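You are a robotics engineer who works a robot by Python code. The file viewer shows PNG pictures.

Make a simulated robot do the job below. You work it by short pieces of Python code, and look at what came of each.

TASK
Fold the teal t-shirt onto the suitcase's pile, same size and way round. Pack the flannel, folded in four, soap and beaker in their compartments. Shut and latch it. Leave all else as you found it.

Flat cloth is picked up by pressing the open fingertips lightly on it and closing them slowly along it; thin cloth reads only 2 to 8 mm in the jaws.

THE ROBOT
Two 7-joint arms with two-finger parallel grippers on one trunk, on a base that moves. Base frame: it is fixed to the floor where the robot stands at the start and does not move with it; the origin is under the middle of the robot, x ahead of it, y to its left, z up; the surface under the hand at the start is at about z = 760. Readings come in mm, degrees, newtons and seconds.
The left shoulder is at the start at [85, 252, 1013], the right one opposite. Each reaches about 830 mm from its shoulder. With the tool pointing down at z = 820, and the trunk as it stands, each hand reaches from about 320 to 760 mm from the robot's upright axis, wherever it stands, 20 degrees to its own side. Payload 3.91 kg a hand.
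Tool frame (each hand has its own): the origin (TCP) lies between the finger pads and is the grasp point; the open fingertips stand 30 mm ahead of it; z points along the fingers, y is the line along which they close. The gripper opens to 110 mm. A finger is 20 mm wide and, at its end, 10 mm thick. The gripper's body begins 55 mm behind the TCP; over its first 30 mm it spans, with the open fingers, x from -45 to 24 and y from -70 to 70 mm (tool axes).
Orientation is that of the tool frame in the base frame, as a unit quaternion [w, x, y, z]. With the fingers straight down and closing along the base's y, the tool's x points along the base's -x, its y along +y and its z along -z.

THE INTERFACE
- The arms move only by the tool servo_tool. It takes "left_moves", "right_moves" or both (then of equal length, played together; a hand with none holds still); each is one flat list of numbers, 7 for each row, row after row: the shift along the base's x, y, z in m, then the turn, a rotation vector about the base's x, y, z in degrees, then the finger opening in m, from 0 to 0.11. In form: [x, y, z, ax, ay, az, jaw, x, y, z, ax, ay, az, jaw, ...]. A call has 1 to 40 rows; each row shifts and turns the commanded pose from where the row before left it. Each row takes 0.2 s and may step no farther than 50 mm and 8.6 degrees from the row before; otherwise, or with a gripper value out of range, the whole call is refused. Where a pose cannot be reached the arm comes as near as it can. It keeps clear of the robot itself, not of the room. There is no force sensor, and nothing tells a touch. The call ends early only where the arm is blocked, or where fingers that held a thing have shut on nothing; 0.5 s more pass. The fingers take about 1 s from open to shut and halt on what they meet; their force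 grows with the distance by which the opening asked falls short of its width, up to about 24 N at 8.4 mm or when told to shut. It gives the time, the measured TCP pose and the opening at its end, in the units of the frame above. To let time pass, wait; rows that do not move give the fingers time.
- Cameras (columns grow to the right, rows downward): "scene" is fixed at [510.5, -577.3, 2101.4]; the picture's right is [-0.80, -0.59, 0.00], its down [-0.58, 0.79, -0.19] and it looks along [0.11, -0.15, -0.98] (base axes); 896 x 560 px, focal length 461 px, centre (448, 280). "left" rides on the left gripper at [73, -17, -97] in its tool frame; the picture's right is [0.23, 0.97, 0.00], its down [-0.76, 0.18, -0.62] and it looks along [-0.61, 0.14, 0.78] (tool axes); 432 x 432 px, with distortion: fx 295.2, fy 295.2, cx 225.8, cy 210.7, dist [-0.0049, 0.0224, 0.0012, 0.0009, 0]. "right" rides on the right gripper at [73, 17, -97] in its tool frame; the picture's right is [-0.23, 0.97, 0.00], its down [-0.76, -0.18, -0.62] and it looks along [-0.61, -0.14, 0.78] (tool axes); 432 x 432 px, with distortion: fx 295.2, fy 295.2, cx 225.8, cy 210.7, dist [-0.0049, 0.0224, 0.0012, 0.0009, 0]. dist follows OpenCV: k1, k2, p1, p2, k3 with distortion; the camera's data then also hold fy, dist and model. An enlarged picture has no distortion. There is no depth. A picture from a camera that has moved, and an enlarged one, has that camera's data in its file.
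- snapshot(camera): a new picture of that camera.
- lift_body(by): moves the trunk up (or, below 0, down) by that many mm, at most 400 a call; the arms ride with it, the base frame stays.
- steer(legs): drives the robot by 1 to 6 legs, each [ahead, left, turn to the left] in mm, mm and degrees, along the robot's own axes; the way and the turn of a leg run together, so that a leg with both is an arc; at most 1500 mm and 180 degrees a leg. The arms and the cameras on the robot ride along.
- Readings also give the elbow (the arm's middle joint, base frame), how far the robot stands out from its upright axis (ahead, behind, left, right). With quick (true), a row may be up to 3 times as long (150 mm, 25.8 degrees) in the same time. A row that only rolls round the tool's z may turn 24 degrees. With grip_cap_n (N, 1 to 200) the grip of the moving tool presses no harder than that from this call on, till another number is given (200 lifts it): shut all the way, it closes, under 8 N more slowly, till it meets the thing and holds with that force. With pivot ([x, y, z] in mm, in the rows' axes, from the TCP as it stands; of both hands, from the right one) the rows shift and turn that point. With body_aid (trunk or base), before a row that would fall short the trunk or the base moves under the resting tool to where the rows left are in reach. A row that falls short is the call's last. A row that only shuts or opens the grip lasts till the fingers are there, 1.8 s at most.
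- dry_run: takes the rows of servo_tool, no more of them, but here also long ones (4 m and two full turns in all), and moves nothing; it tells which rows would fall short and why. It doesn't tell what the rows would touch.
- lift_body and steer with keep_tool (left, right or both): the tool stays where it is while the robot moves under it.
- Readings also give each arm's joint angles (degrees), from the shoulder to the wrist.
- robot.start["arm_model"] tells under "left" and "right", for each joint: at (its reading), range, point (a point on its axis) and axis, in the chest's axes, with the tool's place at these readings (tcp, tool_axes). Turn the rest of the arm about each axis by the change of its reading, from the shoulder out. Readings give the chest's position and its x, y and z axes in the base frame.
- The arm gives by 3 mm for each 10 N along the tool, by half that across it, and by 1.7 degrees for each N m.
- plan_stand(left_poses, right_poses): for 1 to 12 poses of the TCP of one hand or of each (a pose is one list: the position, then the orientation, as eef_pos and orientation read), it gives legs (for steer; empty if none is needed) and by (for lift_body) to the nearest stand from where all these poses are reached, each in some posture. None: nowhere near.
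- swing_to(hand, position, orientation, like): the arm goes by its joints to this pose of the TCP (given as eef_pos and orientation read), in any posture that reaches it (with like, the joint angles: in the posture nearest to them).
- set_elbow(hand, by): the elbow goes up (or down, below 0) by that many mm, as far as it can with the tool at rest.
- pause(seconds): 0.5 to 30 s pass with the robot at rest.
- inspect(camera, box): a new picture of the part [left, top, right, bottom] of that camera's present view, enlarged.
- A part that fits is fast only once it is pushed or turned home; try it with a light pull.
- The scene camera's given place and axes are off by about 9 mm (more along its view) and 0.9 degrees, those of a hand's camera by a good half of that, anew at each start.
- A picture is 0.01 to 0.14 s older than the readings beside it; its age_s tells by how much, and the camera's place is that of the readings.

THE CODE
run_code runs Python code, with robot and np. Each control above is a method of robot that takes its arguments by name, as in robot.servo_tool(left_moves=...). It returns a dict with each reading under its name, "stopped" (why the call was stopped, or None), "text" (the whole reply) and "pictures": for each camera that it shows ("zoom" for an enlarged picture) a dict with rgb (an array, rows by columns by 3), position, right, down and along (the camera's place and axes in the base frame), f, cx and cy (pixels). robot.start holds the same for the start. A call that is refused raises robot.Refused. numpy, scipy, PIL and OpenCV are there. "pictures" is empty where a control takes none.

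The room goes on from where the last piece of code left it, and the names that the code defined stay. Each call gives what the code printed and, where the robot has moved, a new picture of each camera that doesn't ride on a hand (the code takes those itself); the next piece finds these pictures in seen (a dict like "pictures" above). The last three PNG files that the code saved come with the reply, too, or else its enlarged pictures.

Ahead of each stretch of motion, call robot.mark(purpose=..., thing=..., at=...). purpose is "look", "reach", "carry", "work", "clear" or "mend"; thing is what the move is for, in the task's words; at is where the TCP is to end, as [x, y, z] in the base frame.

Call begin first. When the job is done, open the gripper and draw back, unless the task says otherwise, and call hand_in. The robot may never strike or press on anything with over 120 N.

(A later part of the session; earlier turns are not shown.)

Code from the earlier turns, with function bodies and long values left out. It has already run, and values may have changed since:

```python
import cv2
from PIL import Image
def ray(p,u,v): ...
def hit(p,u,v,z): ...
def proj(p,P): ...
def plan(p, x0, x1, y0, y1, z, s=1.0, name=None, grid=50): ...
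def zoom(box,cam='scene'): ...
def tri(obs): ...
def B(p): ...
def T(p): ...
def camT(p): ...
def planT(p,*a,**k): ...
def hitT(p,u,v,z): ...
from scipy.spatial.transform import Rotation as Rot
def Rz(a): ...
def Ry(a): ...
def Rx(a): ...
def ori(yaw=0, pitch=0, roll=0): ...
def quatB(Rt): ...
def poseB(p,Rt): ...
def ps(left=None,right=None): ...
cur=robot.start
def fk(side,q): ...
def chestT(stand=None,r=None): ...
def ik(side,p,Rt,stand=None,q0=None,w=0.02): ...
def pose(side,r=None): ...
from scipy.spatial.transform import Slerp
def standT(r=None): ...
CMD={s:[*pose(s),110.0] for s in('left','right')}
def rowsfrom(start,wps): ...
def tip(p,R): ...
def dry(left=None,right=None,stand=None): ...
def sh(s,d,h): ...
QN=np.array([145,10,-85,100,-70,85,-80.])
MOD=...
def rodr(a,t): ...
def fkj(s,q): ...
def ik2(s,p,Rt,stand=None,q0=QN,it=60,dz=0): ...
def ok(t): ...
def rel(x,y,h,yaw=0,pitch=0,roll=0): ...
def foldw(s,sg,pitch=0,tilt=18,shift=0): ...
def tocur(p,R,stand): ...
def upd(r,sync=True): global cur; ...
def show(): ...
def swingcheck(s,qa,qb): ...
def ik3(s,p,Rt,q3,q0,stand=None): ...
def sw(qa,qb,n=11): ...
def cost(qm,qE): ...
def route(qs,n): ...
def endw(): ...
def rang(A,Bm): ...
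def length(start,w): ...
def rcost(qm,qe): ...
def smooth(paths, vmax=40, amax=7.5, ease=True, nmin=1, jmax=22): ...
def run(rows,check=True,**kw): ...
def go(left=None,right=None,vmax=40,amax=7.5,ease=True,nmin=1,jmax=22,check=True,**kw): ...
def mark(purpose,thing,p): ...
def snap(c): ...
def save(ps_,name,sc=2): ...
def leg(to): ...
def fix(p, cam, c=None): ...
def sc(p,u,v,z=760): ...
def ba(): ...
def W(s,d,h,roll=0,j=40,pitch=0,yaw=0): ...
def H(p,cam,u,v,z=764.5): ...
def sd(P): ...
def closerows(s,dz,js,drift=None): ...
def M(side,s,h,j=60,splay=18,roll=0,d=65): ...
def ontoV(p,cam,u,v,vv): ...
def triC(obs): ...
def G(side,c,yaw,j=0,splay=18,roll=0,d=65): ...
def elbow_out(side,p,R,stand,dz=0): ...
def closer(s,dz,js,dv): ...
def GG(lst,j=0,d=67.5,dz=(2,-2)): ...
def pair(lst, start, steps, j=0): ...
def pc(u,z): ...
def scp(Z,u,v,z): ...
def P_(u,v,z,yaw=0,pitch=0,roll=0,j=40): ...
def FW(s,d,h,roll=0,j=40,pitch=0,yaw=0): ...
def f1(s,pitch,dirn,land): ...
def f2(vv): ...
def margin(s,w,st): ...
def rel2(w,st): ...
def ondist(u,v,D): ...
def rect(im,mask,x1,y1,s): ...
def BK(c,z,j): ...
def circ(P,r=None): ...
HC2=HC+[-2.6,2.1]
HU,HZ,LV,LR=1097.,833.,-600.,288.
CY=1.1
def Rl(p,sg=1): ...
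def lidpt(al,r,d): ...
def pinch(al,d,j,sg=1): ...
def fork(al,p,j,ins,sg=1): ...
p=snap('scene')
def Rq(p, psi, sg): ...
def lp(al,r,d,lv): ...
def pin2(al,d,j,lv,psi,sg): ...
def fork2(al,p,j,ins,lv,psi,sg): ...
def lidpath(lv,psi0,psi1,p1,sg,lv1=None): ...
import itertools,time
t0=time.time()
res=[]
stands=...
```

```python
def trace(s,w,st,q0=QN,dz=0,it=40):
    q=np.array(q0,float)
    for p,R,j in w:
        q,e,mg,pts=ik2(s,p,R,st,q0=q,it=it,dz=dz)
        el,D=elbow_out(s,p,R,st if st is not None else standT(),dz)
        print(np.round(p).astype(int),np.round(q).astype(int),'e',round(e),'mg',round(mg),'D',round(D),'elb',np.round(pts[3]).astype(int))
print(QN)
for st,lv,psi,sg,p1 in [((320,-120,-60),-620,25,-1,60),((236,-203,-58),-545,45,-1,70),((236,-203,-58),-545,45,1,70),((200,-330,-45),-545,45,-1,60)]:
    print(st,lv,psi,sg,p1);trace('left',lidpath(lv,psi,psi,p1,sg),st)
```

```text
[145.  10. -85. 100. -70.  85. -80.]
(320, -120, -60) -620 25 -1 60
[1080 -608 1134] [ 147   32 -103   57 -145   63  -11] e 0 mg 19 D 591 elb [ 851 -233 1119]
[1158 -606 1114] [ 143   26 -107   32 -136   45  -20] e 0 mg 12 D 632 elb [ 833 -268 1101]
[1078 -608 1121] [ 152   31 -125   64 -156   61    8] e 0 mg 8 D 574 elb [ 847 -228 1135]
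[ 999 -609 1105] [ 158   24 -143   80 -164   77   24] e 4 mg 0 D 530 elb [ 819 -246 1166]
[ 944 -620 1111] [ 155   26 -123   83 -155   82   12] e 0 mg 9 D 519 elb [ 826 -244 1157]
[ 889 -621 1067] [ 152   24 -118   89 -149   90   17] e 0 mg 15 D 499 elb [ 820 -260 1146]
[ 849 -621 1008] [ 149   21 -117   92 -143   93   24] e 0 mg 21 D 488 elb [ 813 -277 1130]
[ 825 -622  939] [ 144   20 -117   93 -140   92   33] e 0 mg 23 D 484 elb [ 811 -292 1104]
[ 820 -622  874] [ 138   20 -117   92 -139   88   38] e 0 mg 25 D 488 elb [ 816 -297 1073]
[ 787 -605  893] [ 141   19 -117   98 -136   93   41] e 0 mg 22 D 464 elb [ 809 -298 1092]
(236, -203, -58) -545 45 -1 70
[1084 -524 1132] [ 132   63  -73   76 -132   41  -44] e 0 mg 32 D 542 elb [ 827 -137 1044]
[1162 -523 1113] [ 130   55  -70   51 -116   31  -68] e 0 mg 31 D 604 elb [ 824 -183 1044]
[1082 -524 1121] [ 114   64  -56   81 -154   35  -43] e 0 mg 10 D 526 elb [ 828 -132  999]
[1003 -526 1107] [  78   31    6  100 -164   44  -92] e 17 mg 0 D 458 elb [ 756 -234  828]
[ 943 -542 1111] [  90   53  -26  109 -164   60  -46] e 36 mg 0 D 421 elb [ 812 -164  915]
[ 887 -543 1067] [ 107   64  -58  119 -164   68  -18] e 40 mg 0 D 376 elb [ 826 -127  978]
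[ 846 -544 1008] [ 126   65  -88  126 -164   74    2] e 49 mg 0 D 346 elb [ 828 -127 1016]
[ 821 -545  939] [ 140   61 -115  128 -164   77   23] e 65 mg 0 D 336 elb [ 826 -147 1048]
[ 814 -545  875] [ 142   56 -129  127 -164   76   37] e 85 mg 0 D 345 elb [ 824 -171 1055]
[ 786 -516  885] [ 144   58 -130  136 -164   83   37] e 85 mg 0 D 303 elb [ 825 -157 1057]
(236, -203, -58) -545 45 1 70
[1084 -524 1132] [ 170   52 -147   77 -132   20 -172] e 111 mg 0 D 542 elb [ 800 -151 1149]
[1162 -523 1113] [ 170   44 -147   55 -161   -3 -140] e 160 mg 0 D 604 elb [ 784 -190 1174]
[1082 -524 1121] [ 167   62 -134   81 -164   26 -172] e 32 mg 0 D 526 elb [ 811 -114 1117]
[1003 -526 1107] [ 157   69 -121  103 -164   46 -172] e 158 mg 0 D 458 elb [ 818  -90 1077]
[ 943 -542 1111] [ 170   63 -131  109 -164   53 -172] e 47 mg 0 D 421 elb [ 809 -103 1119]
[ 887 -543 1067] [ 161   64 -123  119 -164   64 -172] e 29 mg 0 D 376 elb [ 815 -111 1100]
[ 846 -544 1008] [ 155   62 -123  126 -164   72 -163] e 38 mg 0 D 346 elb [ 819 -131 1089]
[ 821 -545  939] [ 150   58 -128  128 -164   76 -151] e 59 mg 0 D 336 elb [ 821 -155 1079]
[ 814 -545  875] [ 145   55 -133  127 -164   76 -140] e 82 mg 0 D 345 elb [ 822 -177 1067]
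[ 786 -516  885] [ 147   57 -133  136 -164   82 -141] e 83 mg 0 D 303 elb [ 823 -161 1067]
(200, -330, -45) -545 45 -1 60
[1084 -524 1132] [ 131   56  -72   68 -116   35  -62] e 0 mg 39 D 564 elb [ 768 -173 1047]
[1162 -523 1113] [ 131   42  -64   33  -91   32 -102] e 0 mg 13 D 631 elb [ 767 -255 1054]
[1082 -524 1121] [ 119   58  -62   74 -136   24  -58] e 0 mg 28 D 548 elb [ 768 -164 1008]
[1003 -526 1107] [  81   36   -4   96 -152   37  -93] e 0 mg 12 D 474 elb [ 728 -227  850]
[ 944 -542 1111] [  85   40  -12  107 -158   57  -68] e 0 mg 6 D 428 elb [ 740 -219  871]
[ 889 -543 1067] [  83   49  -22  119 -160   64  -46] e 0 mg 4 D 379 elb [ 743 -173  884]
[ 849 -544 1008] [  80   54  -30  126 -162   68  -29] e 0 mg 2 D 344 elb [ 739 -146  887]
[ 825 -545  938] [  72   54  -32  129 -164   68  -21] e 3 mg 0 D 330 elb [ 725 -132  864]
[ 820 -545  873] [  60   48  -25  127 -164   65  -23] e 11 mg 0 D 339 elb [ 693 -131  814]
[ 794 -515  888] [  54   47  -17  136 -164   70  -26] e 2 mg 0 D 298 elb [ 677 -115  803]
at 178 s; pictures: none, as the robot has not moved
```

```python
LSV=-497.0  # left outer face of lid in case axes (about the pivot v=-718)
def lframe(al):
    a=np.radians(al);M=Rz(CY)
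    return M@np.array([-np.cos(a),0,np.sin(a)]),M@np.array([np.sin(a),0,np.cos(a)]),M@np.array([0,-1.,0])
def Rs(al,ga,de,sg):
    e1,e2,w=lframe(al);ga,de=np.radians([ga,de])
    w2=w*np.cos(de)-e1*np.sin(de)
    z=w2*np.cos(ga)+e2*np.sin(ga);up=e2*np.cos(ga)-w2*np.sin(ga)
    y=up*sg;return np.stack([np.cross(y,z),y,z],1)
def sidef(al,r,ga,de,j,ins,sg,d=21.5):
    R=Rs(al,ga,de,sg);return (tip(lp(al,r,d,LSV)+ins*R[:,2],R),R,j)
for sg in(1,-1):
    print('sg',sg,np.round(Rs(104,30,20,sg),2)[:,0])
    w=[BK(HC2+[-8,8],872,73),P_(1010,-780,940,-50,40,0,73),P_(1030,-560,960,-58,60,0,73)]
    w+=[sidef(104,135,28,20,70,-40,sg),sidef(104,135,28,20,70,30,sg),sidef(88,170,18,20,62,28,sg),sidef(70,230,8,20,58,25,sg),sidef(45,255,0,20,56,22,sg),sidef(20,262,-5,20,56,20,sg),sidef(2.5,265,-10,20,56,18,sg),sidef(2.5,265,-10,20,56,-20,sg)]
    trace('left',w,None,q0=cur['left_joints'] if 'left_joints' in cur else [124.5,31.2,-85.9,44.1,-107.4,67.9,-148.5])
    print(dry(left=w))
```

```text
sg 1 [-0.2  0.3 -0.9]
[1028 -869  898] [ 129   34  -88   49 -105   72 -147] e 0 mg 25 D 607 elb [ 865 -516 1037]
[ 998 -765  963] [ 132   60  -83   93 -114   74 -134] e 0 mg 38 D 483 elb [ 915 -371 1040]
[1016 -538  975] [ 116  109  -73  124 -108   40 -151] e 0 mg 20 D 355 elb [ 827 -109 1036]
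[1118 -438  987] [ 164  115 -102   98  -79   54 -172] e 140 mg 0 D 465 elb [ 818 -111  940]
[1146 -496  959] [ 163  106 -113   92  -77   42 -172] e 143 mg 0 D 488 elb [ 848 -138  965]
[1108 -495 1004] [ 170  111 -111   99  -76   47 -172] e 198 mg 0 D 463 elb [ 837 -131  943]
[1033 -494 1058] [ 170  114 -101  112  -77   54 -172] e 221 mg 0 D 411 elb [ 824 -119  933]
[ 926 -493 1030] [ 164  126  -96  135  -85   48 -172] e 251 mg 0 D 300 elb [770 -82 905]
[ 851 -492  945] [ 119  137  -98  144 -164    6 -172] e 109 mg 0 D 212 elb [ 693  -21 1032]
[ 825 -491  868] [ 141  146 -134  144 -164   14 -172] e 281 mg 0 D 208 elb [639 -21 921]
[ 812 -456  875] [ 132  147 -127  144 -164    4 -172] e 260 mg 0 D 200 elb [633 -10 962]
left hand would fall short: row 9, 10, 11 (row 9: joint 4, 7 at its end (1 is at the shoulder); short by 62.0 mm and 13.0 degrees; the last pose is in reach with the trunk moved by 100.0 mm; with body_aid the robot looks for a place from which the rows are in reach)
sg -1 [ 0.2 -0.3  0.9]
[1028 -869  898] [ 129   34  -88   49 -105   72 -147] e 0 mg 25 D 607 elb [ 865 -516 1037]
[ 998 -765  963] [ 132   60  -83   93 -114   74 -134] e 0 mg 38 D 483 elb [ 915 -371 1040]
[1016 -538  975] [ 116  109  -73  124 -108   40 -151] e 0 mg 20 D 355 elb [ 827 -109 1036]
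[1118 -438  987] [103 116 -71  98 -41  29 -41] e 0 mg 31 D 465 elb [ 802  -90 1069]
[1146 -496  959] [ 97 106 -67  92 -46  25 -37] e 0 mg 41 D 488 elb [ 844 -131 1055]
[1108 -495 1004] [107 110 -71  99 -42  27 -53] e 0 mg 37 D 463 elb [ 825 -109 1051]
[1033 -494 1058] [113 117 -66 111 -46  30 -58] e 0 mg 30 D 411 elb [ 794  -80 1053]
[ 926 -493 1030] [118 129 -73 135 -61  20 -65] e 0 mg 9 D 300 elb [ 737  -41 1046]
[ 851 -492  945] [ 94 137 -86 144 -70 -18 -94] e 88 mg 0 D 212 elb [ 711  -50 1129]
[ 825 -491  868] [  77  123  -97  144  -73  -44 -125] e 91 mg 0 D 208 elb [ 788  -99 1130]
[ 812 -456  875] [  65  131  -98  144  -87  -52 -114] e 102 mg 0 D 200 elb [ 772 -116 1180]
left hand would fall short: row 4, 5, 6, 7, 8, 9, 10, 11 (row 4: joint 5, 7 at its end (1 is at the shoulder); short by 72.0 mm and 90.0 degrees; the last pose is in reach with the trunk moved by 100.0 mm; with body_aid the robot looks for a place from which the rows are in reach)
at 178 s; pictures: scene
```

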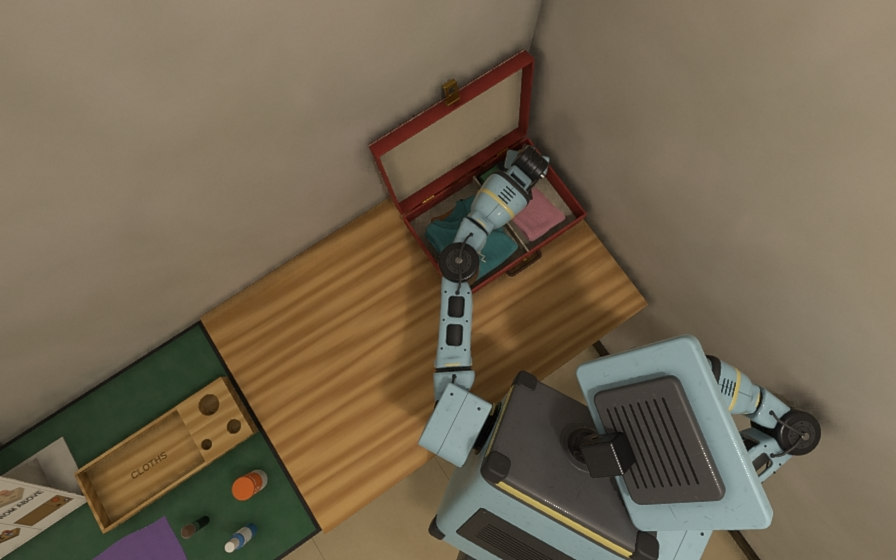

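```python
Q0=[124.5,31.2,-85.9,44.1,-107.4,67.9,-148.5]
def between(a,b,f,p=None,j=None):
    R=Slerp([0,1],Rot.from_matrix(np.array([a[1],b[1]])))(f).as_matrix()
    return (np.array(p,float) if p is not None else a[0]+(b[0]-a[0])*f,R,j if j is not None else a[2]+(b[2]-a[2])*f)
def rollz(w,deg): return (w[0],w[1]@Rz(deg),w[2])
def sidepath(de1,ga1,r1=265,sg=-1):
    des=np.linspace(20,de1,6)
    return [sidef(104,135,28,20,70,-40,sg),sidef(104,135,28,20,70,30,sg),sidef(88,170,18,des[1],62,28,sg),sidef(70,215,8,des[2],58,25,sg),sidef(45,r1-20,0,des[3],56,22,sg),sidef(20,r1-5,ga1/2,des[4],56,20,sg),sidef(2.5,r1,ga1,de1,56,18,sg),sidef(2.5,r1,ga1,de1,56,-20,sg)]
for de1,ga1 in((0,-10),(-10,-10),(-10,-20)):
  for rs in (1,-1):
    sp=sidepath(de1,ga1)
    w=[BK(HC2+[-8,8],872,73),rollz(P_(1010,-780,940,-50,40,0,73),rs*30),rollz(P_(1030,-560,960,-58,60,0,73),rs*110)]+sp
    t=dry(left=w);print(de1,ga1,rs,t[:200])
    if ok(t): trace('left',w,None,q0=Q0)
```

```text
0 -10 1 left hand would fall short: row 3, 4, 5, 6, 7, 8 (row 3: joint 1, 7 at its end (1 is at the shoulder); short by 176.0 mm and 67.0 degrees; another posture of the arm reaches the last pose; with body_a
0 -10 -1 every row is in reach
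[1028 -869  898] [ 129   34  -88   49 -105   72 -147] e 0 mg 25 D 607 elb [ 865 -516 1037]
[ 998 -765  963] [ 130   60  -81   93 -115   75 -105] e 0 mg 40 D 483 elb [ 915 -372 1036]
[1016 -538  975] [ 120  109  -75  124 -108   41  -42] e 0 mg 20 D 355 elb [ 828 -110 1029]
[1118 -438  987] [122 114 -80  98 -57  36 -30] e 0 mg 33 D 465 elb [ 806  -88 1025]
[1146 -496  959] [116 105 -80  92 -58  29 -29] e 0 mg 42 D 488 elb [ 845 -129 1028]
[1108 -495 1004] [122 110 -82  99 -44  28 -53] e 0 mg 37 D 462 elb [ 825 -106 1023]
[1038 -493 1043] [127 116 -81 110 -36  29 -72] e 0 mg 31 D 418 elb [ 798  -80 1015]
[ 934 -492 1022] [ 132  127  -88  129  -33   24 -100] e 0 mg 15 D 331 elb [748 -47 994]
[ 855 -492  943] [ 137  136 -107  142  -34   20 -138] e 0 mg 2 D 268 elb [703 -29 961]
[ 829 -490  868] [ 145  140 -124  141  -48   24 -157] e 0 mg 3 D 270 elb [681 -32 918]
[ 828 -453  875] [ 142  147 -118  140  -42   33 -162] e 2 mg 0 D 274 elb [641 -21 921]
-10 -10 1 left hand would fall short: row 3, 4, 5, 6, 7, 8, 9 (row 3: joint 1, 7 at its end (1 is at the shoulder); short by 176.0 mm and 67.0 degrees; another posture of the arm reaches the last pose; with bod
-10 -10 -1 every row is in reach
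[1028 -869  898] [ 129   34  -88   49 -105   72 -147] e 0 mg 25 D 607 elb [ 865 -516 1037]
[ 998 -765  963] [ 130   60  -81   93 -115   75 -105] e 0 mg 40 D 483 elb [ 915 -372 1036]
[1016 -538  975] [ 120  109  -75  124 -108   41  -42] e 0 mg 20 D 355 elb [ 828 -110 1029]
[1118 -438  987] [122 114 -80  98 -57  36 -30] e 0 mg 33 D 465 elb [ 806  -88 1025]
[1146 -496  959] [116 105 -80  92 -58  29 -29] e 0 mg 42 D 488 elb [ 845 -129 1028]
[1108 -495 1004] [124 110 -84  99 -40  26 -56] e 0 mg 37 D 462 elb [ 825 -105 1020]
[1038 -493 1043] [130 116 -85 109 -28  28 -81] e 0 mg 31 D 421 elb [ 798  -81 1007]
[ 934 -492 1022] [ 135  126  -92  126  -20   28 -115] e 0 mg 18 D 345 elb [753 -50 984]
[ 857 -492  943] [ 142  134 -110  136  -26   30 -148] e 0 mg 8 D 296 elb [714 -37 944]
[ 831 -490  868] [ 150  138 -124  135  -43   38 -161] e 0 mg 9 D 302 elb [697 -44 900]
[ 837 -453  874] [ 149  143 -118  133  -40   46 -163] e 0 mg 4 D 311 elb [667 -34 899]
-10 -20 1 left hand would fall short: row 3, 4, 5, 6, 7, 8, 9 (row 3: joint 1, 7 at its end (1 is at the shoulder); short by 176.0 mm and 67.0 degrees; another posture of the arm reaches the last pose; with bod
-10 -20 -1 every row is in reach
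[1028 -869  898] [ 129   34  -88   49 -105   72 -147] e 0 mg 25 D 607 elb [ 865 -516 1037]
[ 998 -765  963] [ 130   60  -81   93 -115   75 -105] e 0 mg 40 D 483 elb [ 915 -372 1036]
[1016 -538  975] [ 120  109  -75  124 -108   41  -42] e 0 mg 20 D 355 elb [ 828 -110 1029]
[1118 -438  987] [122 114 -80  98 -57  36 -30] e 0 mg 33 D 465 elb [ 806  -88 1025]
[1146 -496  959] [116 105 -80  92 -58  29 -29] e 0 mg 42 D 488 elb [ 845 -129 1028]
[1108 -495 1004] [124 110 -84  99 -40  26 -56] e 0 mg 37 D 462 elb [ 825 -105 1020]
[1038 -493 1043] [130 116 -85 109 -28  28 -81] e 0 mg 31 D 421 elb [ 798  -81 1007]
[ 934 -492 1022] [ 135  126  -92  126  -20   28 -115] e 0 mg 18 D 345 elb [753 -50 984]
[ 857 -492  944] [ 137  132 -104  136  -28   32 -143] e 0 mg 8 D 298 elb [723 -37 966]
[ 831 -491  870] [ 138  132 -114  137  -47   35 -152] e 0 mg 7 D 290 elb [724 -39 957]
[ 837 -456  883] [ 139  138 -109  136  -44   43 -155] e 0 mg 8 D 298 elb [690 -26 951]
at 178 s; pictures: scene
```

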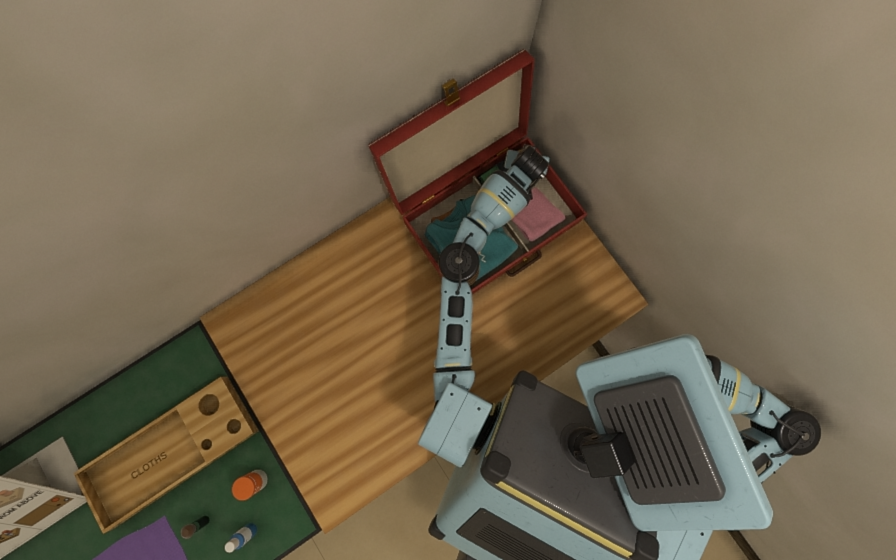

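```python
def handpts(j):
    F=[(x,s*(j/2+t),z) for x in(-10,10) for s in(-1,1) for z,tt in((30,10),(15,12),(0,14),(-25,18),(-50,22)) for t in(0,tt)]
    Bd=[(x,y,z) for x in(-45,-10,24) for y in(-70,-35,0,35,70) for z in(-55,-85)]
    Bd+=[(55*np.cos(a),70*np.sin(a),z) for a in np.linspace(0,2*np.pi,12,endpoint=False) for z in(-110,-150,-190,-230)]
    Bd+=[(73+x,-17+y,-97+z) for x in(-25,25) for y in(-25,25) for z in(-30,20)]
    return np.array(F,float),np.array(Bd,float)
def boxd(P,o,A,lo,hi):
    Q=(P-o)@A;d=np.maximum(np.array(lo)-Q,Q-np.array(hi));return np.where(d.max(1)>0,np.linalg.norm(np.maximum(d,0),axis=1),d.max(1))
WALL=1205
def clear(w,al):
    p,R,j=w;F,Bd=handpts(j);F=F@R.T+p;Bd=Bd@R.T+p
    e1,e2,ww=lframe(al);o=lp(al,0,0,LSV);A=np.stack([e1,e2,ww],1)
    c1,c2,c3=lframe(0);Ac=np.stack([c1,c2,c3],1)
    f=lambda P:(boxd(P,o,A,(0,0,0),(291,43,442)).min(),boxd(P,o,Ac,(0,-70,0),(291,0,442)).min(),WALL-P[:,0].max(),P[:,2].min()-764)
    return 'fing lid/case/wall/table %s body %s'%(np.round(f(F)).astype(int),np.round(f(Bd)).astype(int))
ST2=(240.6,-234.1,-61.2)
print(leg(ST2))
for de1,ga1 in((10,-12),(0,-15)):
    sp=sidepath(de1,ga1);als=[104,104,88,70,45,20,2.5,0]
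    w=[P_(900,-690,960,-45,32,0,73),rollz(P_(950,-620,970,-52,50,0,73),-60),rollz(P_(1020,-530,965,-58,62,0,73),-130)]+sp
    print(dry(left=w,stand=ST2)[:200]);trace('left',w,ST2,q0=Q0)
    for a,x in zip([104]*3+als,w): print(a,clear(x,a))
```

```text
[-170.02404384802722, 0.03480930691807306, 0.0]
every row is in reach
[ 889 -679  985] [ 136   44  -85   76 -109   83 -133] e 0 mg 32 D 542 elb [ 808 -309 1068]
[ 936 -602  989] [ 126   65  -75   98 -121   68  -76] e 0 mg 43 D 467 elb [ 836 -191 1025]
[1006 -508  979] [ 112   85  -67  101 -114   42  -22] e 0 mg 43 D 455 elb [ 817  -78 1013]
[1118 -438  987] [110  85 -64  73 -70  38 -23] e 0 mg 53 D 552 elb [ 817  -78 1012]
[1146 -496  959] [109  72 -62  58 -71  38 -29] e 0 mg 38 D 589 elb [ 833 -147  994]
[1108 -495 1004] [105  78 -56  69 -64  34 -43] e 0 mg 49 D 561 elb [ 827 -113  999]
[1038 -493 1043] [102  86 -53  85 -60  30 -55] e 0 mg 59 D 511 elb [ 815  -71 1012]
[ 933 -492 1023] [ 94  97 -55 110 -68  13 -63] e 0 mg 34 D 416 elb [ 790  -20 1038]
[ 854 -492  944] [  56  107  -39  126  -54  -16 -101] e 0 mg 18 D 343 elb [ 782  -26 1095]
[ 827 -491  869] [  39  103  -34  129  -53  -26 -126] e 0 mg 15 D 332 elb [ 799  -47 1074]
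[ 820 -454  877] [  48  110  -48  133  -64  -29 -114] e 0 mg 11 D 312 elb [ 780  -30 1110]
104 fing lid/case/wall/table [184 122 266 191] body [200 166 260 235]
104 fing lid/case/wall/table [156 102 244 171] body [175 136 252 205]
104 fing lid/case/wall/table [ 71  95 146 164] body [105 116 151 168]
104 fing lid/case/wall/table [ 32 137  32 199] body [101 165  41 201]
104 fing lid/case/wall/table [ -5 109   5 171] body [ 35 115  13 172]
88 fing lid/case/wall/table [ -1 148  48 217] body [ 40 142  49 204]
70 fing lid/case/wall/table [  4 181 121 250] body [ 50 166 102 224]
45 fing lid/case/wall/table [  6 151 232 220] body [ 55 139 202 188]
20 fing lid/case/wall/table [  4  67 323 136] body [ 58  89 294 109]
2.5 fing lid/case/wall/table [  2  -8 360  61] body [ 60  70 338  46]
0 fing lid/case/wall/table [ 23  25 367  69] body [ 99 108 345  54]
every row is in reach
[ 889 -679  985] [ 136   44  -85   76 -109   83 -133] e 0 mg 32 D 542 elb [ 808 -309 1068]
[ 936 -602  989] [ 126   65  -75   98 -121   68  -76] e 0 mg 43 D 467 elb [ 836 -191 1025]
[1006 -508  979] [ 112   85  -67  101 -114   42  -22] e 0 mg 43 D 455 elb [ 817  -78 1013]
[1118 -438  987] [110  85 -64  73 -70  38 -23] e 0 mg 53 D 552 elb [ 817  -78 1012]
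[1146 -496  959] [109  72 -62  58 -71  38 -29] e 0 mg 38 D 589 elb [ 833 -147  994]
[1108 -495 1004] [103  79 -55  70 -61  32 -46] e 0 mg 50 D 560 elb [ 826 -110  997]
[1038 -493 1043] [ 97  87 -50  85 -49  27 -65] e 0 mg 59 D 513 elb [ 814  -69 1011]
[ 934 -492 1022] [  98   97  -61  108  -28   13 -104] e 0 mg 36 D 427 elb [ 790  -21 1034]
[ 855 -492  944] [ 127   99 -100  121  -27    5 -137] e 0 mg 23 D 368 elb [ 781   -5 1008]
[ 829 -491  869] [ 138   98 -120  123  -48    3 -141] e 0 mg 21 D 360 elb [785 -11 995]
[ 829 -454  879] [ 137  106 -117  126  -48    9 -143] e 0 mg 18 D 347 elb [758  25 987]
104 fing lid/case/wall/table [184 122 266 191] body [200 166 260 235]
104 fing lid/case/wall/table [156 102 244 171] body [175 136 252 205]
104 fing lid/case/wall/table [ 71  95 146 164] body [105 116 151 168]
104 fing lid/case/wall/table [ 32 137  32 199] body [101 165  41 201]
104 fing lid/case/wall/table [ -5 109   5 171] body [ 35 115  13 172]
88 fing lid/case/wall/table [ -1 149  48 218] body [ 44 140  49 202]
70 fing lid/case/wall/table [  4 182 121 251] body [ 53 162 100 220]
45 fing lid/case/wall/table [  6 152 234 221] body [ 59 133 197 183]
20 fing lid/case/wall/table [  4  68 325 137] body [ 62  86 285 107]
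2.5 fing lid/case/wall/table [  1  -8 364  60] body [ 63  75 322  50]
0 fing lid/case/wall/table [ 25  29 364  70] body [103 113 322  60]
at 178 s; pictures: scene
```

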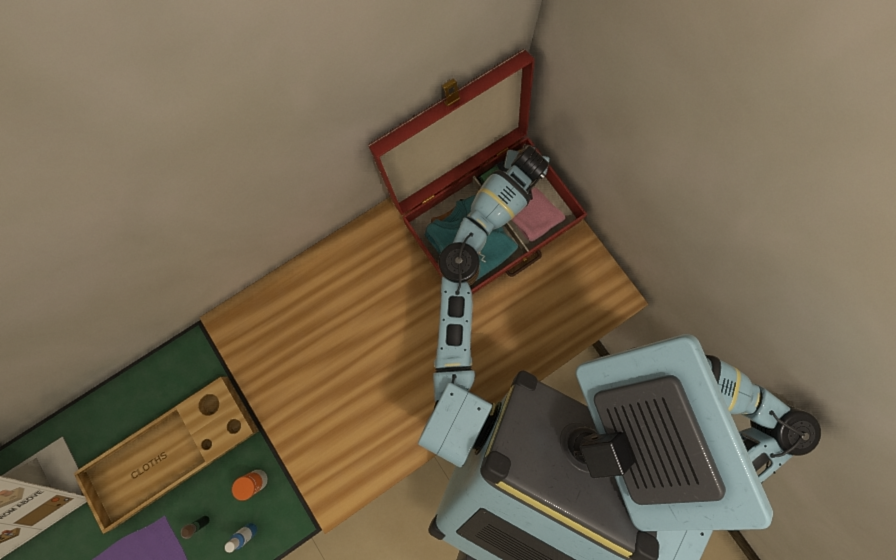

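```python
def backst(b):
    n=standT();h=np.radians(n[2]);return (n[0]-b*np.cos(h),n[1]-b*np.sin(h),n[2])
for b,de1,ga1 in((80,-8,-18),(110,-12,-18)):
    st=backst(b);sp=sidepath(de1,ga1)
    w=[P_(940,-740,950,-45,32,0,73),rollz(P_(975,-640,970,-52,50,0,73),-60),rollz(P_(1020,-530,965,-58,62,0,73),-130)]+sp
    w+=[P_(790,-560,900,-60,55,-20,20),P_(775,-715,880,-30,35,0,0),P_(775,-720,830,-20,45,0,0),P_(797,-720,808,-20,50,0,0)]
    print(np.round(st),dry(left=w,stand=st)[:200]);trace('left',w,st,q0=Q0)
```

```text
[ 284. -313.  -61.] left hand would fall short: row 12, 13 (row 12: joint 4 at its end (1 is at the shoulder); short by 39.0 mm and 24.0 degrees; another posture of the arm reaches the last pose; with body_aid the robot 
[ 929 -729  975] [ 135   49  -84   84 -109   83 -130] e 0 mg 32 D 515 elb [ 863 -359 1060]
[ 961 -622  989] [ 125   75  -73  110 -119   70  -74] e 0 mg 34 D 417 elb [ 874 -211 1023]
[1006 -508  979] [ 115  101  -72  116 -111   39  -20] e 0 mg 28 D 389 elb [ 819  -75 1029]
[1118 -438  987] [116 101 -75  89 -62  34 -25] e 0 mg 46 D 501 elb [ 818  -74 1028]
[1146 -496  959] [112  91 -73  79 -64  31 -26] e 0 mg 56 D 531 elb [ 848 -126 1017]
[1108 -495 1004] [112  97 -74  88 -43  24 -53] e 0 mg 50 D 503 elb [ 833  -97 1025]
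[1038 -493 1043] [119 103 -78 100 -27  24 -82] e 0 mg 44 D 459 elb [ 812  -66 1025]
[ 934 -492 1022] [ 129  111  -90  118  -18   20 -116] e 0 mg 26 D 380 elb [ 780  -30 1007]
[ 857 -492  943] [ 138  116 -107  129  -27   20 -142] e 0 mg 15 D 331 elb [762 -15 979]
[ 831 -491  870] [ 140  115 -118  130  -46   22 -150] e 0 mg 14 D 325 elb [765 -19 971]
[ 835 -455  881] [ 141  122 -114  130  -45   30 -151] e 0 mg 14 D 324 elb [732   5 960]
[ 783 -536  916] [ 117   99  -81  144 -133   48  -99] e 60 mg 0 D 224 elb [ 824  -84 1023]
[ 760 -706  905] [ 138   41  -98  112 -115   94  -79] e 0 mg 21 D 406 elb [ 845 -401 1072]
[ 755 -713  851] [ 140   32 -113  112 -123   94  -58] e 0 mg 21 D 410 elb [ 821 -444 1079]
[ 775 -712  827] [ 138   33 -117  111 -130   94  -56] e 0 mg 21 D 412 elb [ 824 -444 1065]
[ 269. -287.  -61.] left hand would fall short: row 12 (row 12: joint 4 at its end (1 is at the shoulder); short by 7.0 mm and 4.0 degrees; another posture of the arm reaches the last pose; with body_aid the robot looks 
[ 929 -729  975] [ 135   45  -85   75 -109   81 -134] e 0 mg 34 D 544 elb [ 839 -358 1062]
[ 961 -622  989] [ 125   71  -74  104 -119   69  -76] e 0 mg 40 D 444 elb [ 863 -211 1023]
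[1006 -508  979] [ 114   96  -70  112 -113   40  -20] e 0 mg 32 D 410 elb [ 821  -75 1025]
[1118 -438  987] [113  96 -71  84 -64  35 -24] e 0 mg 51 D 516 elb [ 819  -73 1025]
[1146 -496  959] [110  85 -70  73 -66  33 -26] e 0 mg 53 D 550 elb [ 846 -130 1010]
[1108 -495 1004] [107  92 -67  83 -44  25 -54] e 0 mg 55 D 521 elb [ 832  -97 1020]
[1038 -493 1043] [112  98 -72  95 -20  23 -88] e 0 mg 49 D 478 elb [ 814  -64 1028]
[ 935 -492 1022] [ 126  106  -89  113   -6   20 -128] e 0 mg 31 D 403 elb [ 788  -28 1014]
[ 857 -492  943] [ 141  110 -111  123  -20   22 -149] e 0 mg 21 D 360 elb [775 -15 980]
[ 831 -491  870] [ 144  108 -121  124  -38   24 -157] e 0 mg 15 D 356 elb [780 -21 974]
[ 839 -455  881] [ 144  115 -117  124  -40   32 -155] e 0 mg 17 D 355 elb [752   4 963]
[ 783 -536  916] [ 120   93  -84  144 -133   49 -100] e 9 mg 0 D 251 elb [ 827  -87 1016]
[ 760 -706  905] [ 137   39  -98  105 -116   92  -83] e 0 mg 23 D 436 elb [ 825 -388 1068]
[ 755 -713  851] [ 138   31 -111  105 -124   93  -63] e 0 mg 22 D 439 elb [ 802 -426 1070]
[ 775 -712  827] [ 136   31 -115  104 -131   91  -61] e 0 mg 24 D 440 elb [ 805 -426 1058]
at 178 s; pictures: scene
```

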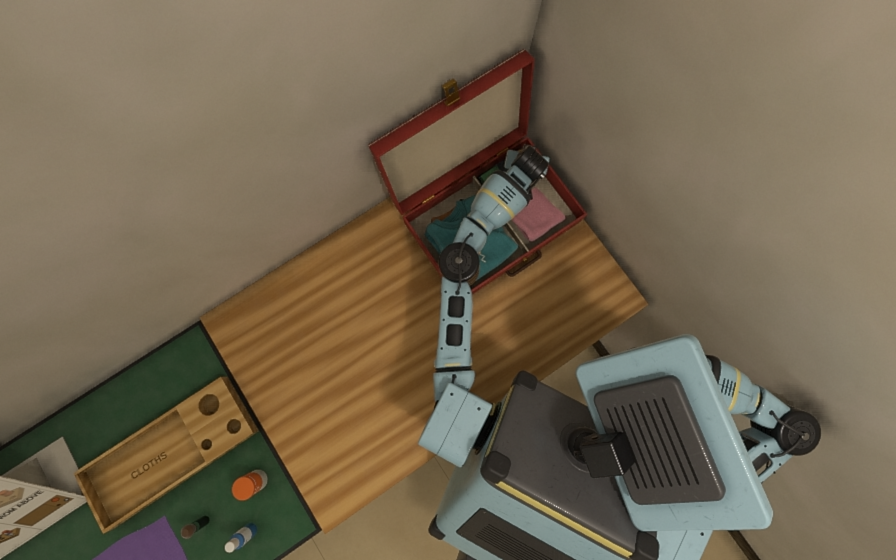

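```python
wc=P_(990,-830,935,-45,30,0,73)
mark('clear','beaker',wc[0])
a=BK(HC2,829.5,73)
run({'left':[a]});show()
go(left=[BK(HC2+[-8,8],872,73),wc],vmax=[25,42]);show()
pb=snap('left');save([pb],'h.png')
```

```text
left tcp [1035.8 -877.5  856.1] dev [ 0.2 -0.1  0.1] ang [-0.1 -0.2  0.2] gap 72.8 q [ 124.4   31.3  -85.9   44.2 -107.4   67.9 -148.4] elb [ 858.1 -527.3 1012.9]
right tcp [ 427.  -751.8  903.4] dev [ 0.  -0.1  0.2] ang [0.  0.  0.1] gap 39.3 q [ 130.    29.6  -79.4  126.8  -78.5   97.8 -129.3] elb [ 168.3 -912.5 1045.9]
t 178.4 stand [ 322.5 -383.1  -61.2] chest [ 355.2 -444.7 1025.6] stopped None out [810.0, 320.0, 460.0, 460.0]
left tcp [ 979.7 -818.8  961.8] dev [0.3 0.6 0.8] ang [-0.1 -0.2  0.2] gap 72.8 q [ 133.9   45.5  -84.8   76.4 -108.7   82.  -133.2] elb [ 894.3 -451.1 1056. ]
right tcp [ 427.  -751.8  903.4] dev [ 0.  -0.1  0.2] ang [ 0.1  0.  -0. ] gap 39.3 q [ 129.9   29.6  -79.4  126.8  -78.5   97.8 -129.3] elb [ 167.3 -912.9 1046. ]
t 179.9 stand [ 322.5 -383.1  -61.2] chest [ 355.3 -444.7 1025.6] stopped None out [740.0, 320.0, 540.0, 460.0]
at 180 s; pictures: scene, h.png
```

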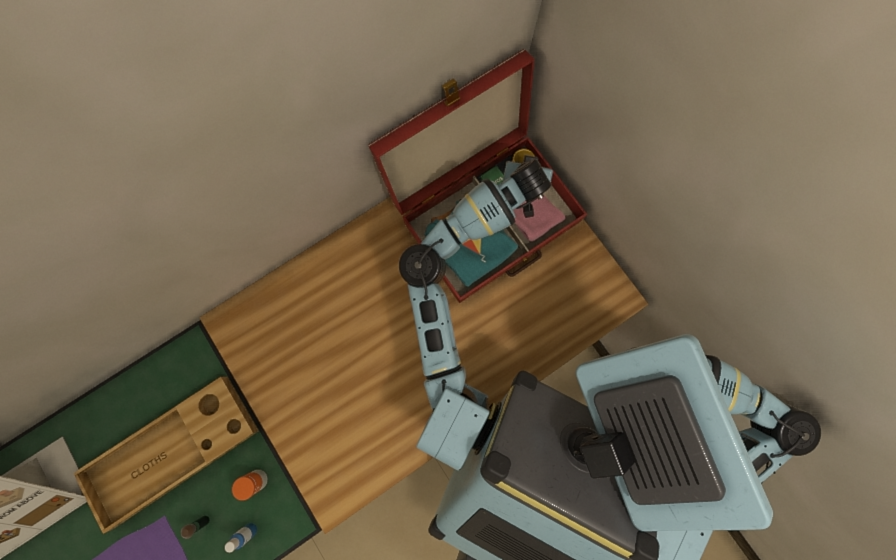

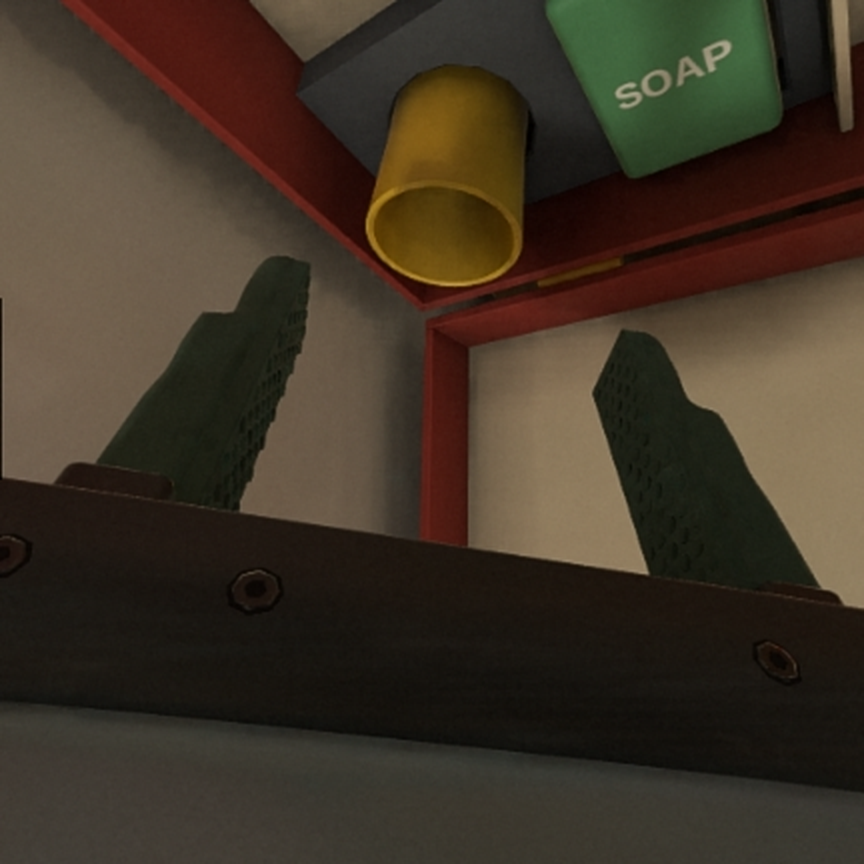

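```python
pre=sidef(104,135,30,20,72,-45,-1)
mark('reach','suitcase lid',pre[0])
r=robot.steer(legs=[[-110,0,0]]);upd(r);show()
pc=snap('left')
w=[rollz(P_(975,-640,970,-52,50,0,73),-60),rollz(P_(1020,-530,965,-58,62,0,73),-130),pre]
rows=smooth({'left':w},vmax=45,amax=8.2)
print(len(rows['left']))
for x in rows['left'][::3]: print(np.round(x[0]),clear(x,104))
print(robot.dry_run(left_moves=rowsfrom(CMD['left'],rows['left']))['text'])
save([pc],'h.png')
```

```text
left tcp [ 926.3 -723.4  960.8] dev [0. 0. 0.] ang [0. 0. 0.] gap 72.8 q [ 133.9   45.4  -84.8   76.2 -108.6   82.  -133.4] elb [ 841.4 -355.7 1055.9]
right tcp [ 373.9 -656.1  903.2] dev [0. 0. 0.] ang [0. 0. 0.] gap 39.3 q [ 130.    29.6  -79.4  126.8  -78.5   97.8 -129.3] elb [ 114.4 -817.2 1046.4]
t 181.6 stand [ 267.8 -287.9  -61.1] chest [ 302.2 -349.2 1025.5] stopped None out [740.0, 320.0, 540.0, 460.0]
23
[ 929. -716.  964.] fing lid/case/wall/table [142  98 228 167] body [155 146 220 215]
[ 943. -674.  980.] fing lid/case/wall/table [138 103 223 172] body [150 152 217 221]
[ 957. -632.  989.] fing lid/case/wall/table [133 103 220 172] body [150 140 224 209]
[ 971. -590.  987.] fing lid/case/wall/table [131  98 202 167] body [151 130 205 199]
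[ 985. -548.  982.] fing lid/case/wall/table [104  93 176 162] body [116 120 176 182]
[1005. -509.  979.] fing lid/case/wall/table [ 73  95 147 164] body [105 116 152 168]
[1044. -474.  981.] fing lid/case/wall/table [ 34 109 106 178] body [ 99 133 116 179]
[1103. -441.  988.] fing lid/case/wall/table [ 44 133  46 202] body [106 161  59 204]
every row is in reach
at 182 s; pictures: scene, h.png
```

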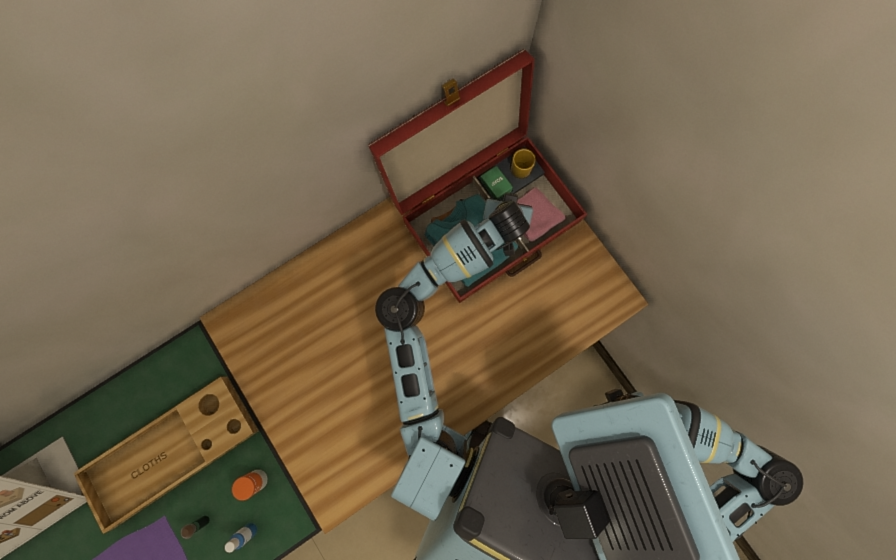

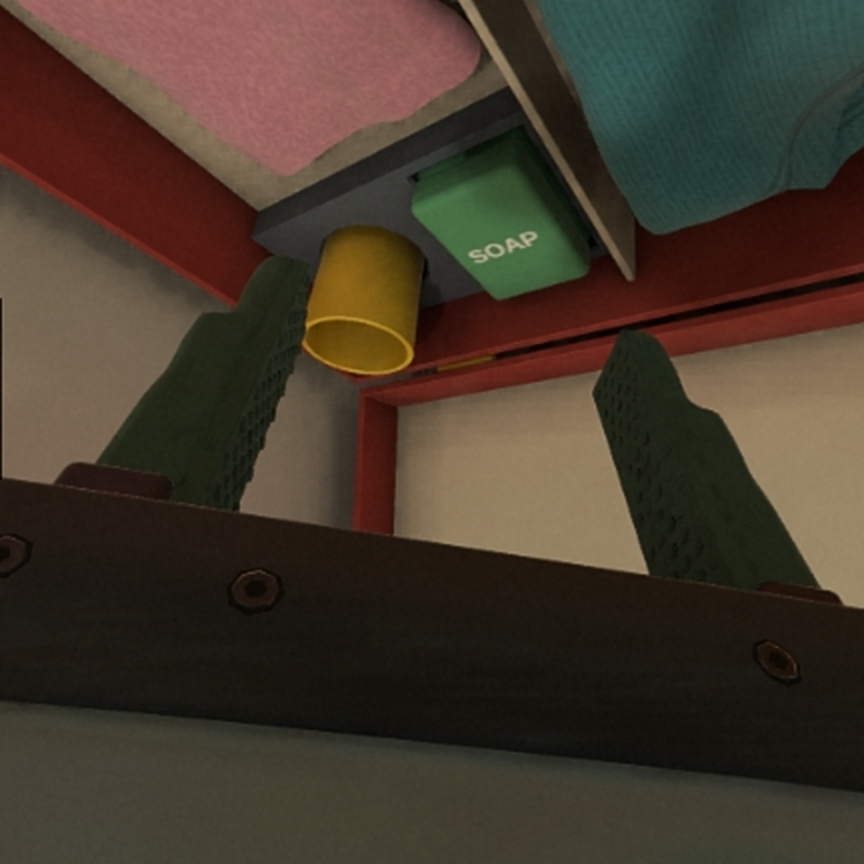

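```python
run(rows);show()
pd=snap('left');save([pd],'h.png')
zoom([380,110,600,310],'scene')
```

```text
left tcp [1113.8 -434.8  989. ] dev [-0.3  0.8 -0.4] ang [-0.1  0.4 -0.2] gap 72.8 q [121.8  97.3 -78.4  86.5 -70.3  34.8 -18.4] elb [ 816.2  -66.9 1022.1]
right tcp [ 373.6 -655.7  903.6] dev [-0.4  0.4  0.4] ang [0. 0. 0.] gap 39.3 q [ 129.9   29.6  -79.5  126.8  -78.7   97.7 -129.3] elb [ 114.4 -817.2 1046.4]
t 186.5 stand [ 267.6 -287.6  -61.1] chest [ 301.8 -348.5 1026.2] stopped None out [570.0, 320.0, 730.0, 460.0]
at 187 s; pictures: scene, h.png
```

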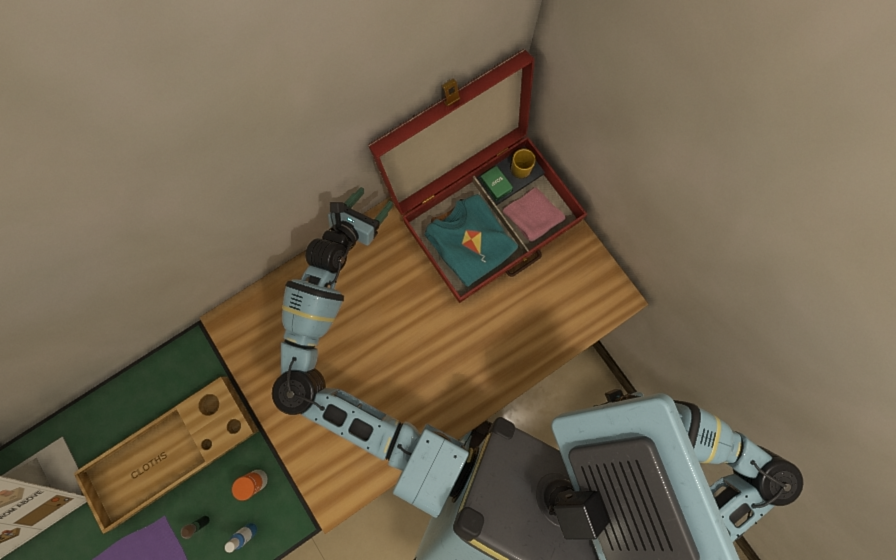

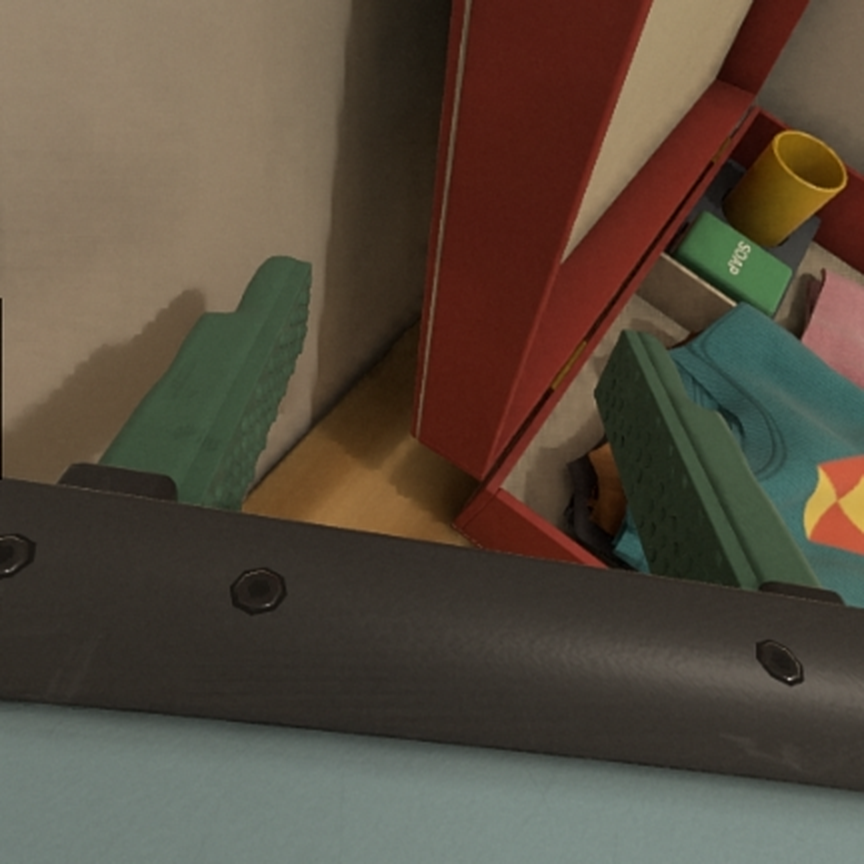

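```python
zs=zoom([415,130,595,310],'scene')
save([zs],'z.png')
```

```text
at 187 s; pictures: z.png
```

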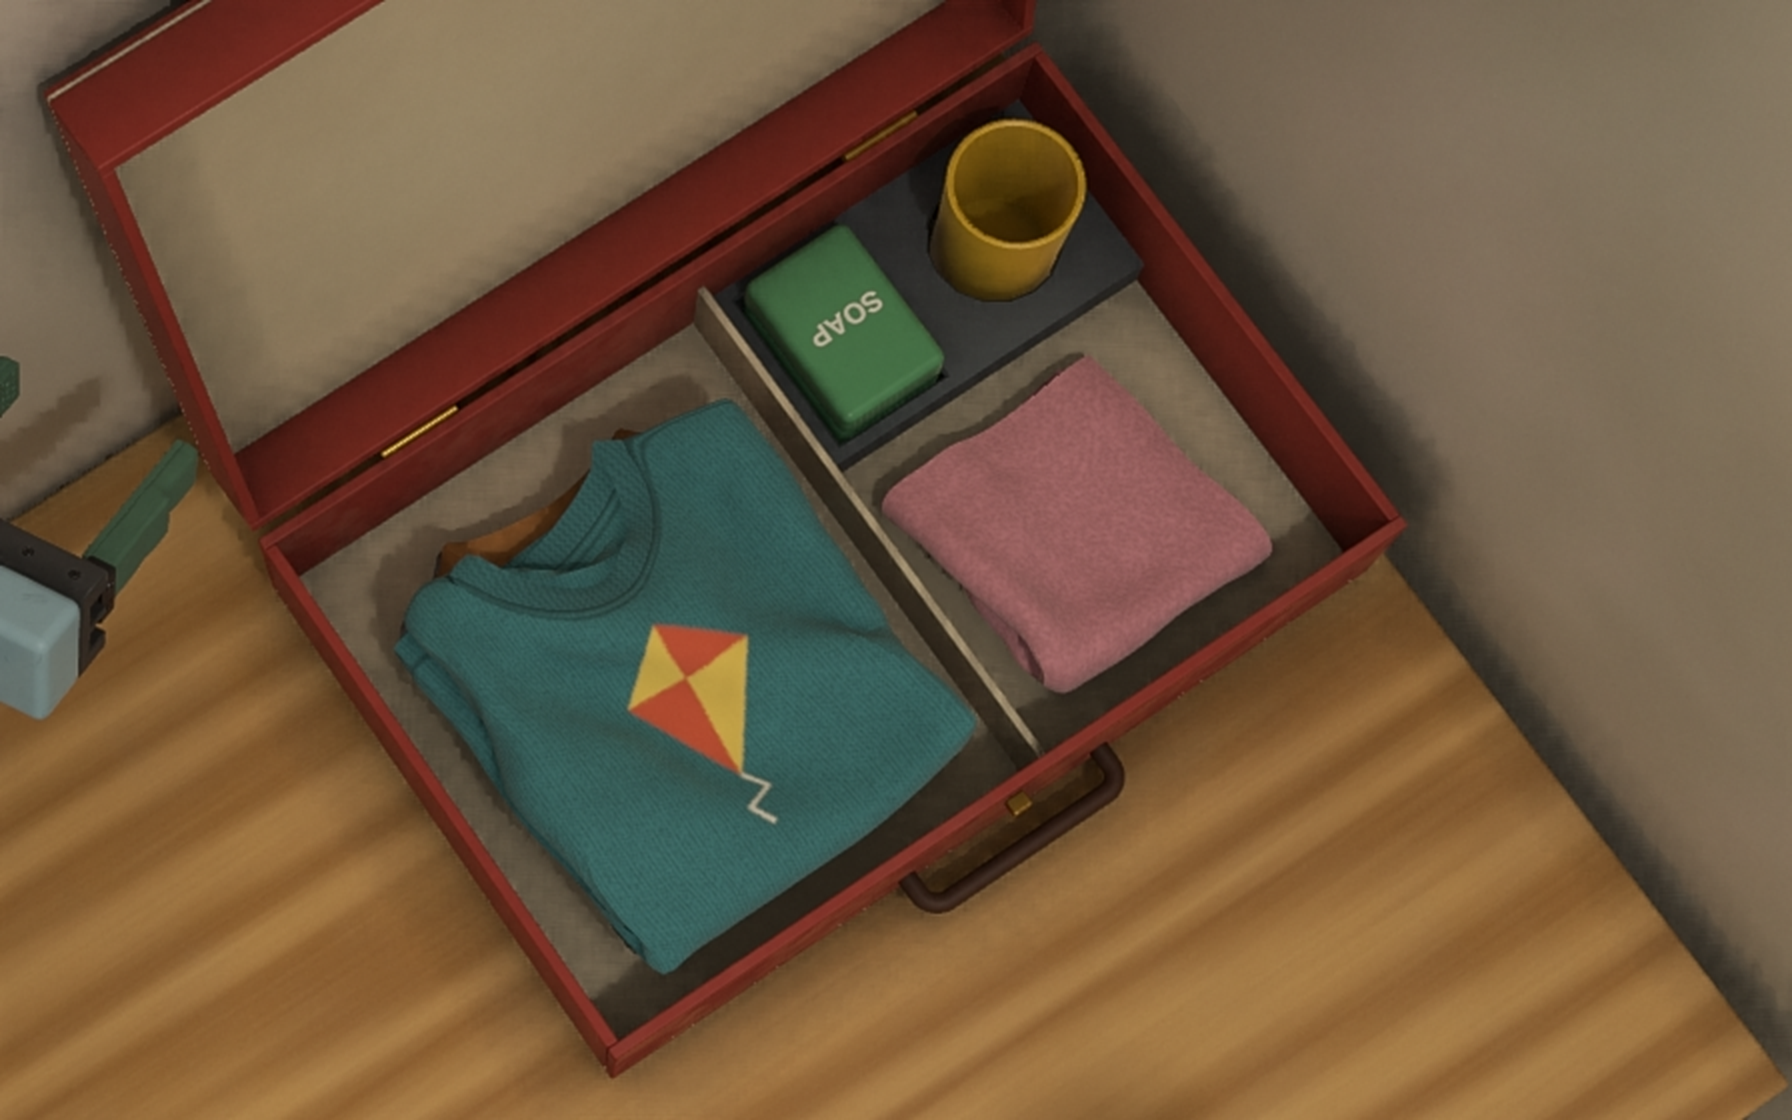

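```python
def overlay(p,cam,segs,name,sc=2):
    q=fix(p,cam);im=np.array(Image.fromarray(p['rgb']).resize((p['rgb'].shape[1]*sc,p['rgb'].shape[0]*sc),Image.LANCZOS))
    for a,b,col in segs:
        P=np.linspace(a,b,30);dz=(P-q['position'])@q['along'];P=P[dz>15]
        if len(P)<2: continue
        uv=((proj(q,P)+0.5)*sc-0.5);uv=uv[(np.abs(uv)<3000).all(1)]
        if len(uv)>1: cv2.polylines(im,[np.round(uv).astype(np.int32)],False,col,1,cv2.LINE_AA)
    Image.fromarray(im).save(name)
def lidsegs(al):
    L=lambda r,d,v:lp(al,r,d,v);C=lambda r,d,v:lp(0,r,d,v);g=(0,255,0);c=(0,255,255)
    S=[]
    for v in(LSV,-939):
        S+=[(L(0,0,v),L(291,0,v),g),(L(0,43,v),L(291,43,v),g),(L(0,0,v),L(0,43,v),g),(L(291,0,v),L(291,43,v),g),(C(0,0,v),C(291,0,v),c)]
    S+=[(L(291,0,LSV),L(291,0,-939),g),(L(291,43,LSV),L(291,43,-939),g),(C(0,0,LSV),C(0,0,-939),c),(C(291,0,LSV),C(291,0,-939),c)]
    S+=[(np.array([1190,-300,764.]),np.array([1190,-900,764.]),(255,0,255))]
    return S
overlay(pd,'left',lidsegs(104),'h.png')
s=lambda x,y:((x+.5)/2-.5,(y+.5)/2-.5)
print('case back-left top corner',triC([(pd,'left',*s(453,524)),(zs,'scene',*s(262,543))]))
print('lid rim bottom-left',triC([(pd,'left',*s(482,482)),(zs,'scene',*s(252,526))]))
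def onv(p,cam,x,y,v):
    q=fix(p,cam);a=hit(q,x,y,700.);o=q['position'];d=a-o
    n=Rz(CY)@np.array([0,1.,0]);p0=lp(0,0,0,v);return o+d*((p0-o)@n)/(d@n)
for nm,xy in (('corner',(453,524)),('rim0',(482,482)),('rim1',(560,255)),('rim2',(643,0)),('out0',(413,435)),('out1',(432,220)),('out2',(452,0))):
    print(nm,np.round(onv(pd,'left',*s(*xy),LSV),1))
```

```text
case back-left top corner (array([1098.1, -494.5,  801.3]), [7.3, 7.3])
lid rim bottom-left (array([1096.8, -495.6,  846.9]), [0.6, 0.6])
corner [1092.9 -497.   779.1]
rim0 [1096.2 -497.   843.1]
rim1 [1120.7 -496.5  980.5]
rim2 [1132.1 -496.3 1039.6]
out0 [1135.6 -496.2  840.1]
out1 [1158.6 -495.8  963.6]
out2 [1169.1 -495.6 1020.3]
at 187 s; pictures: h.png
```

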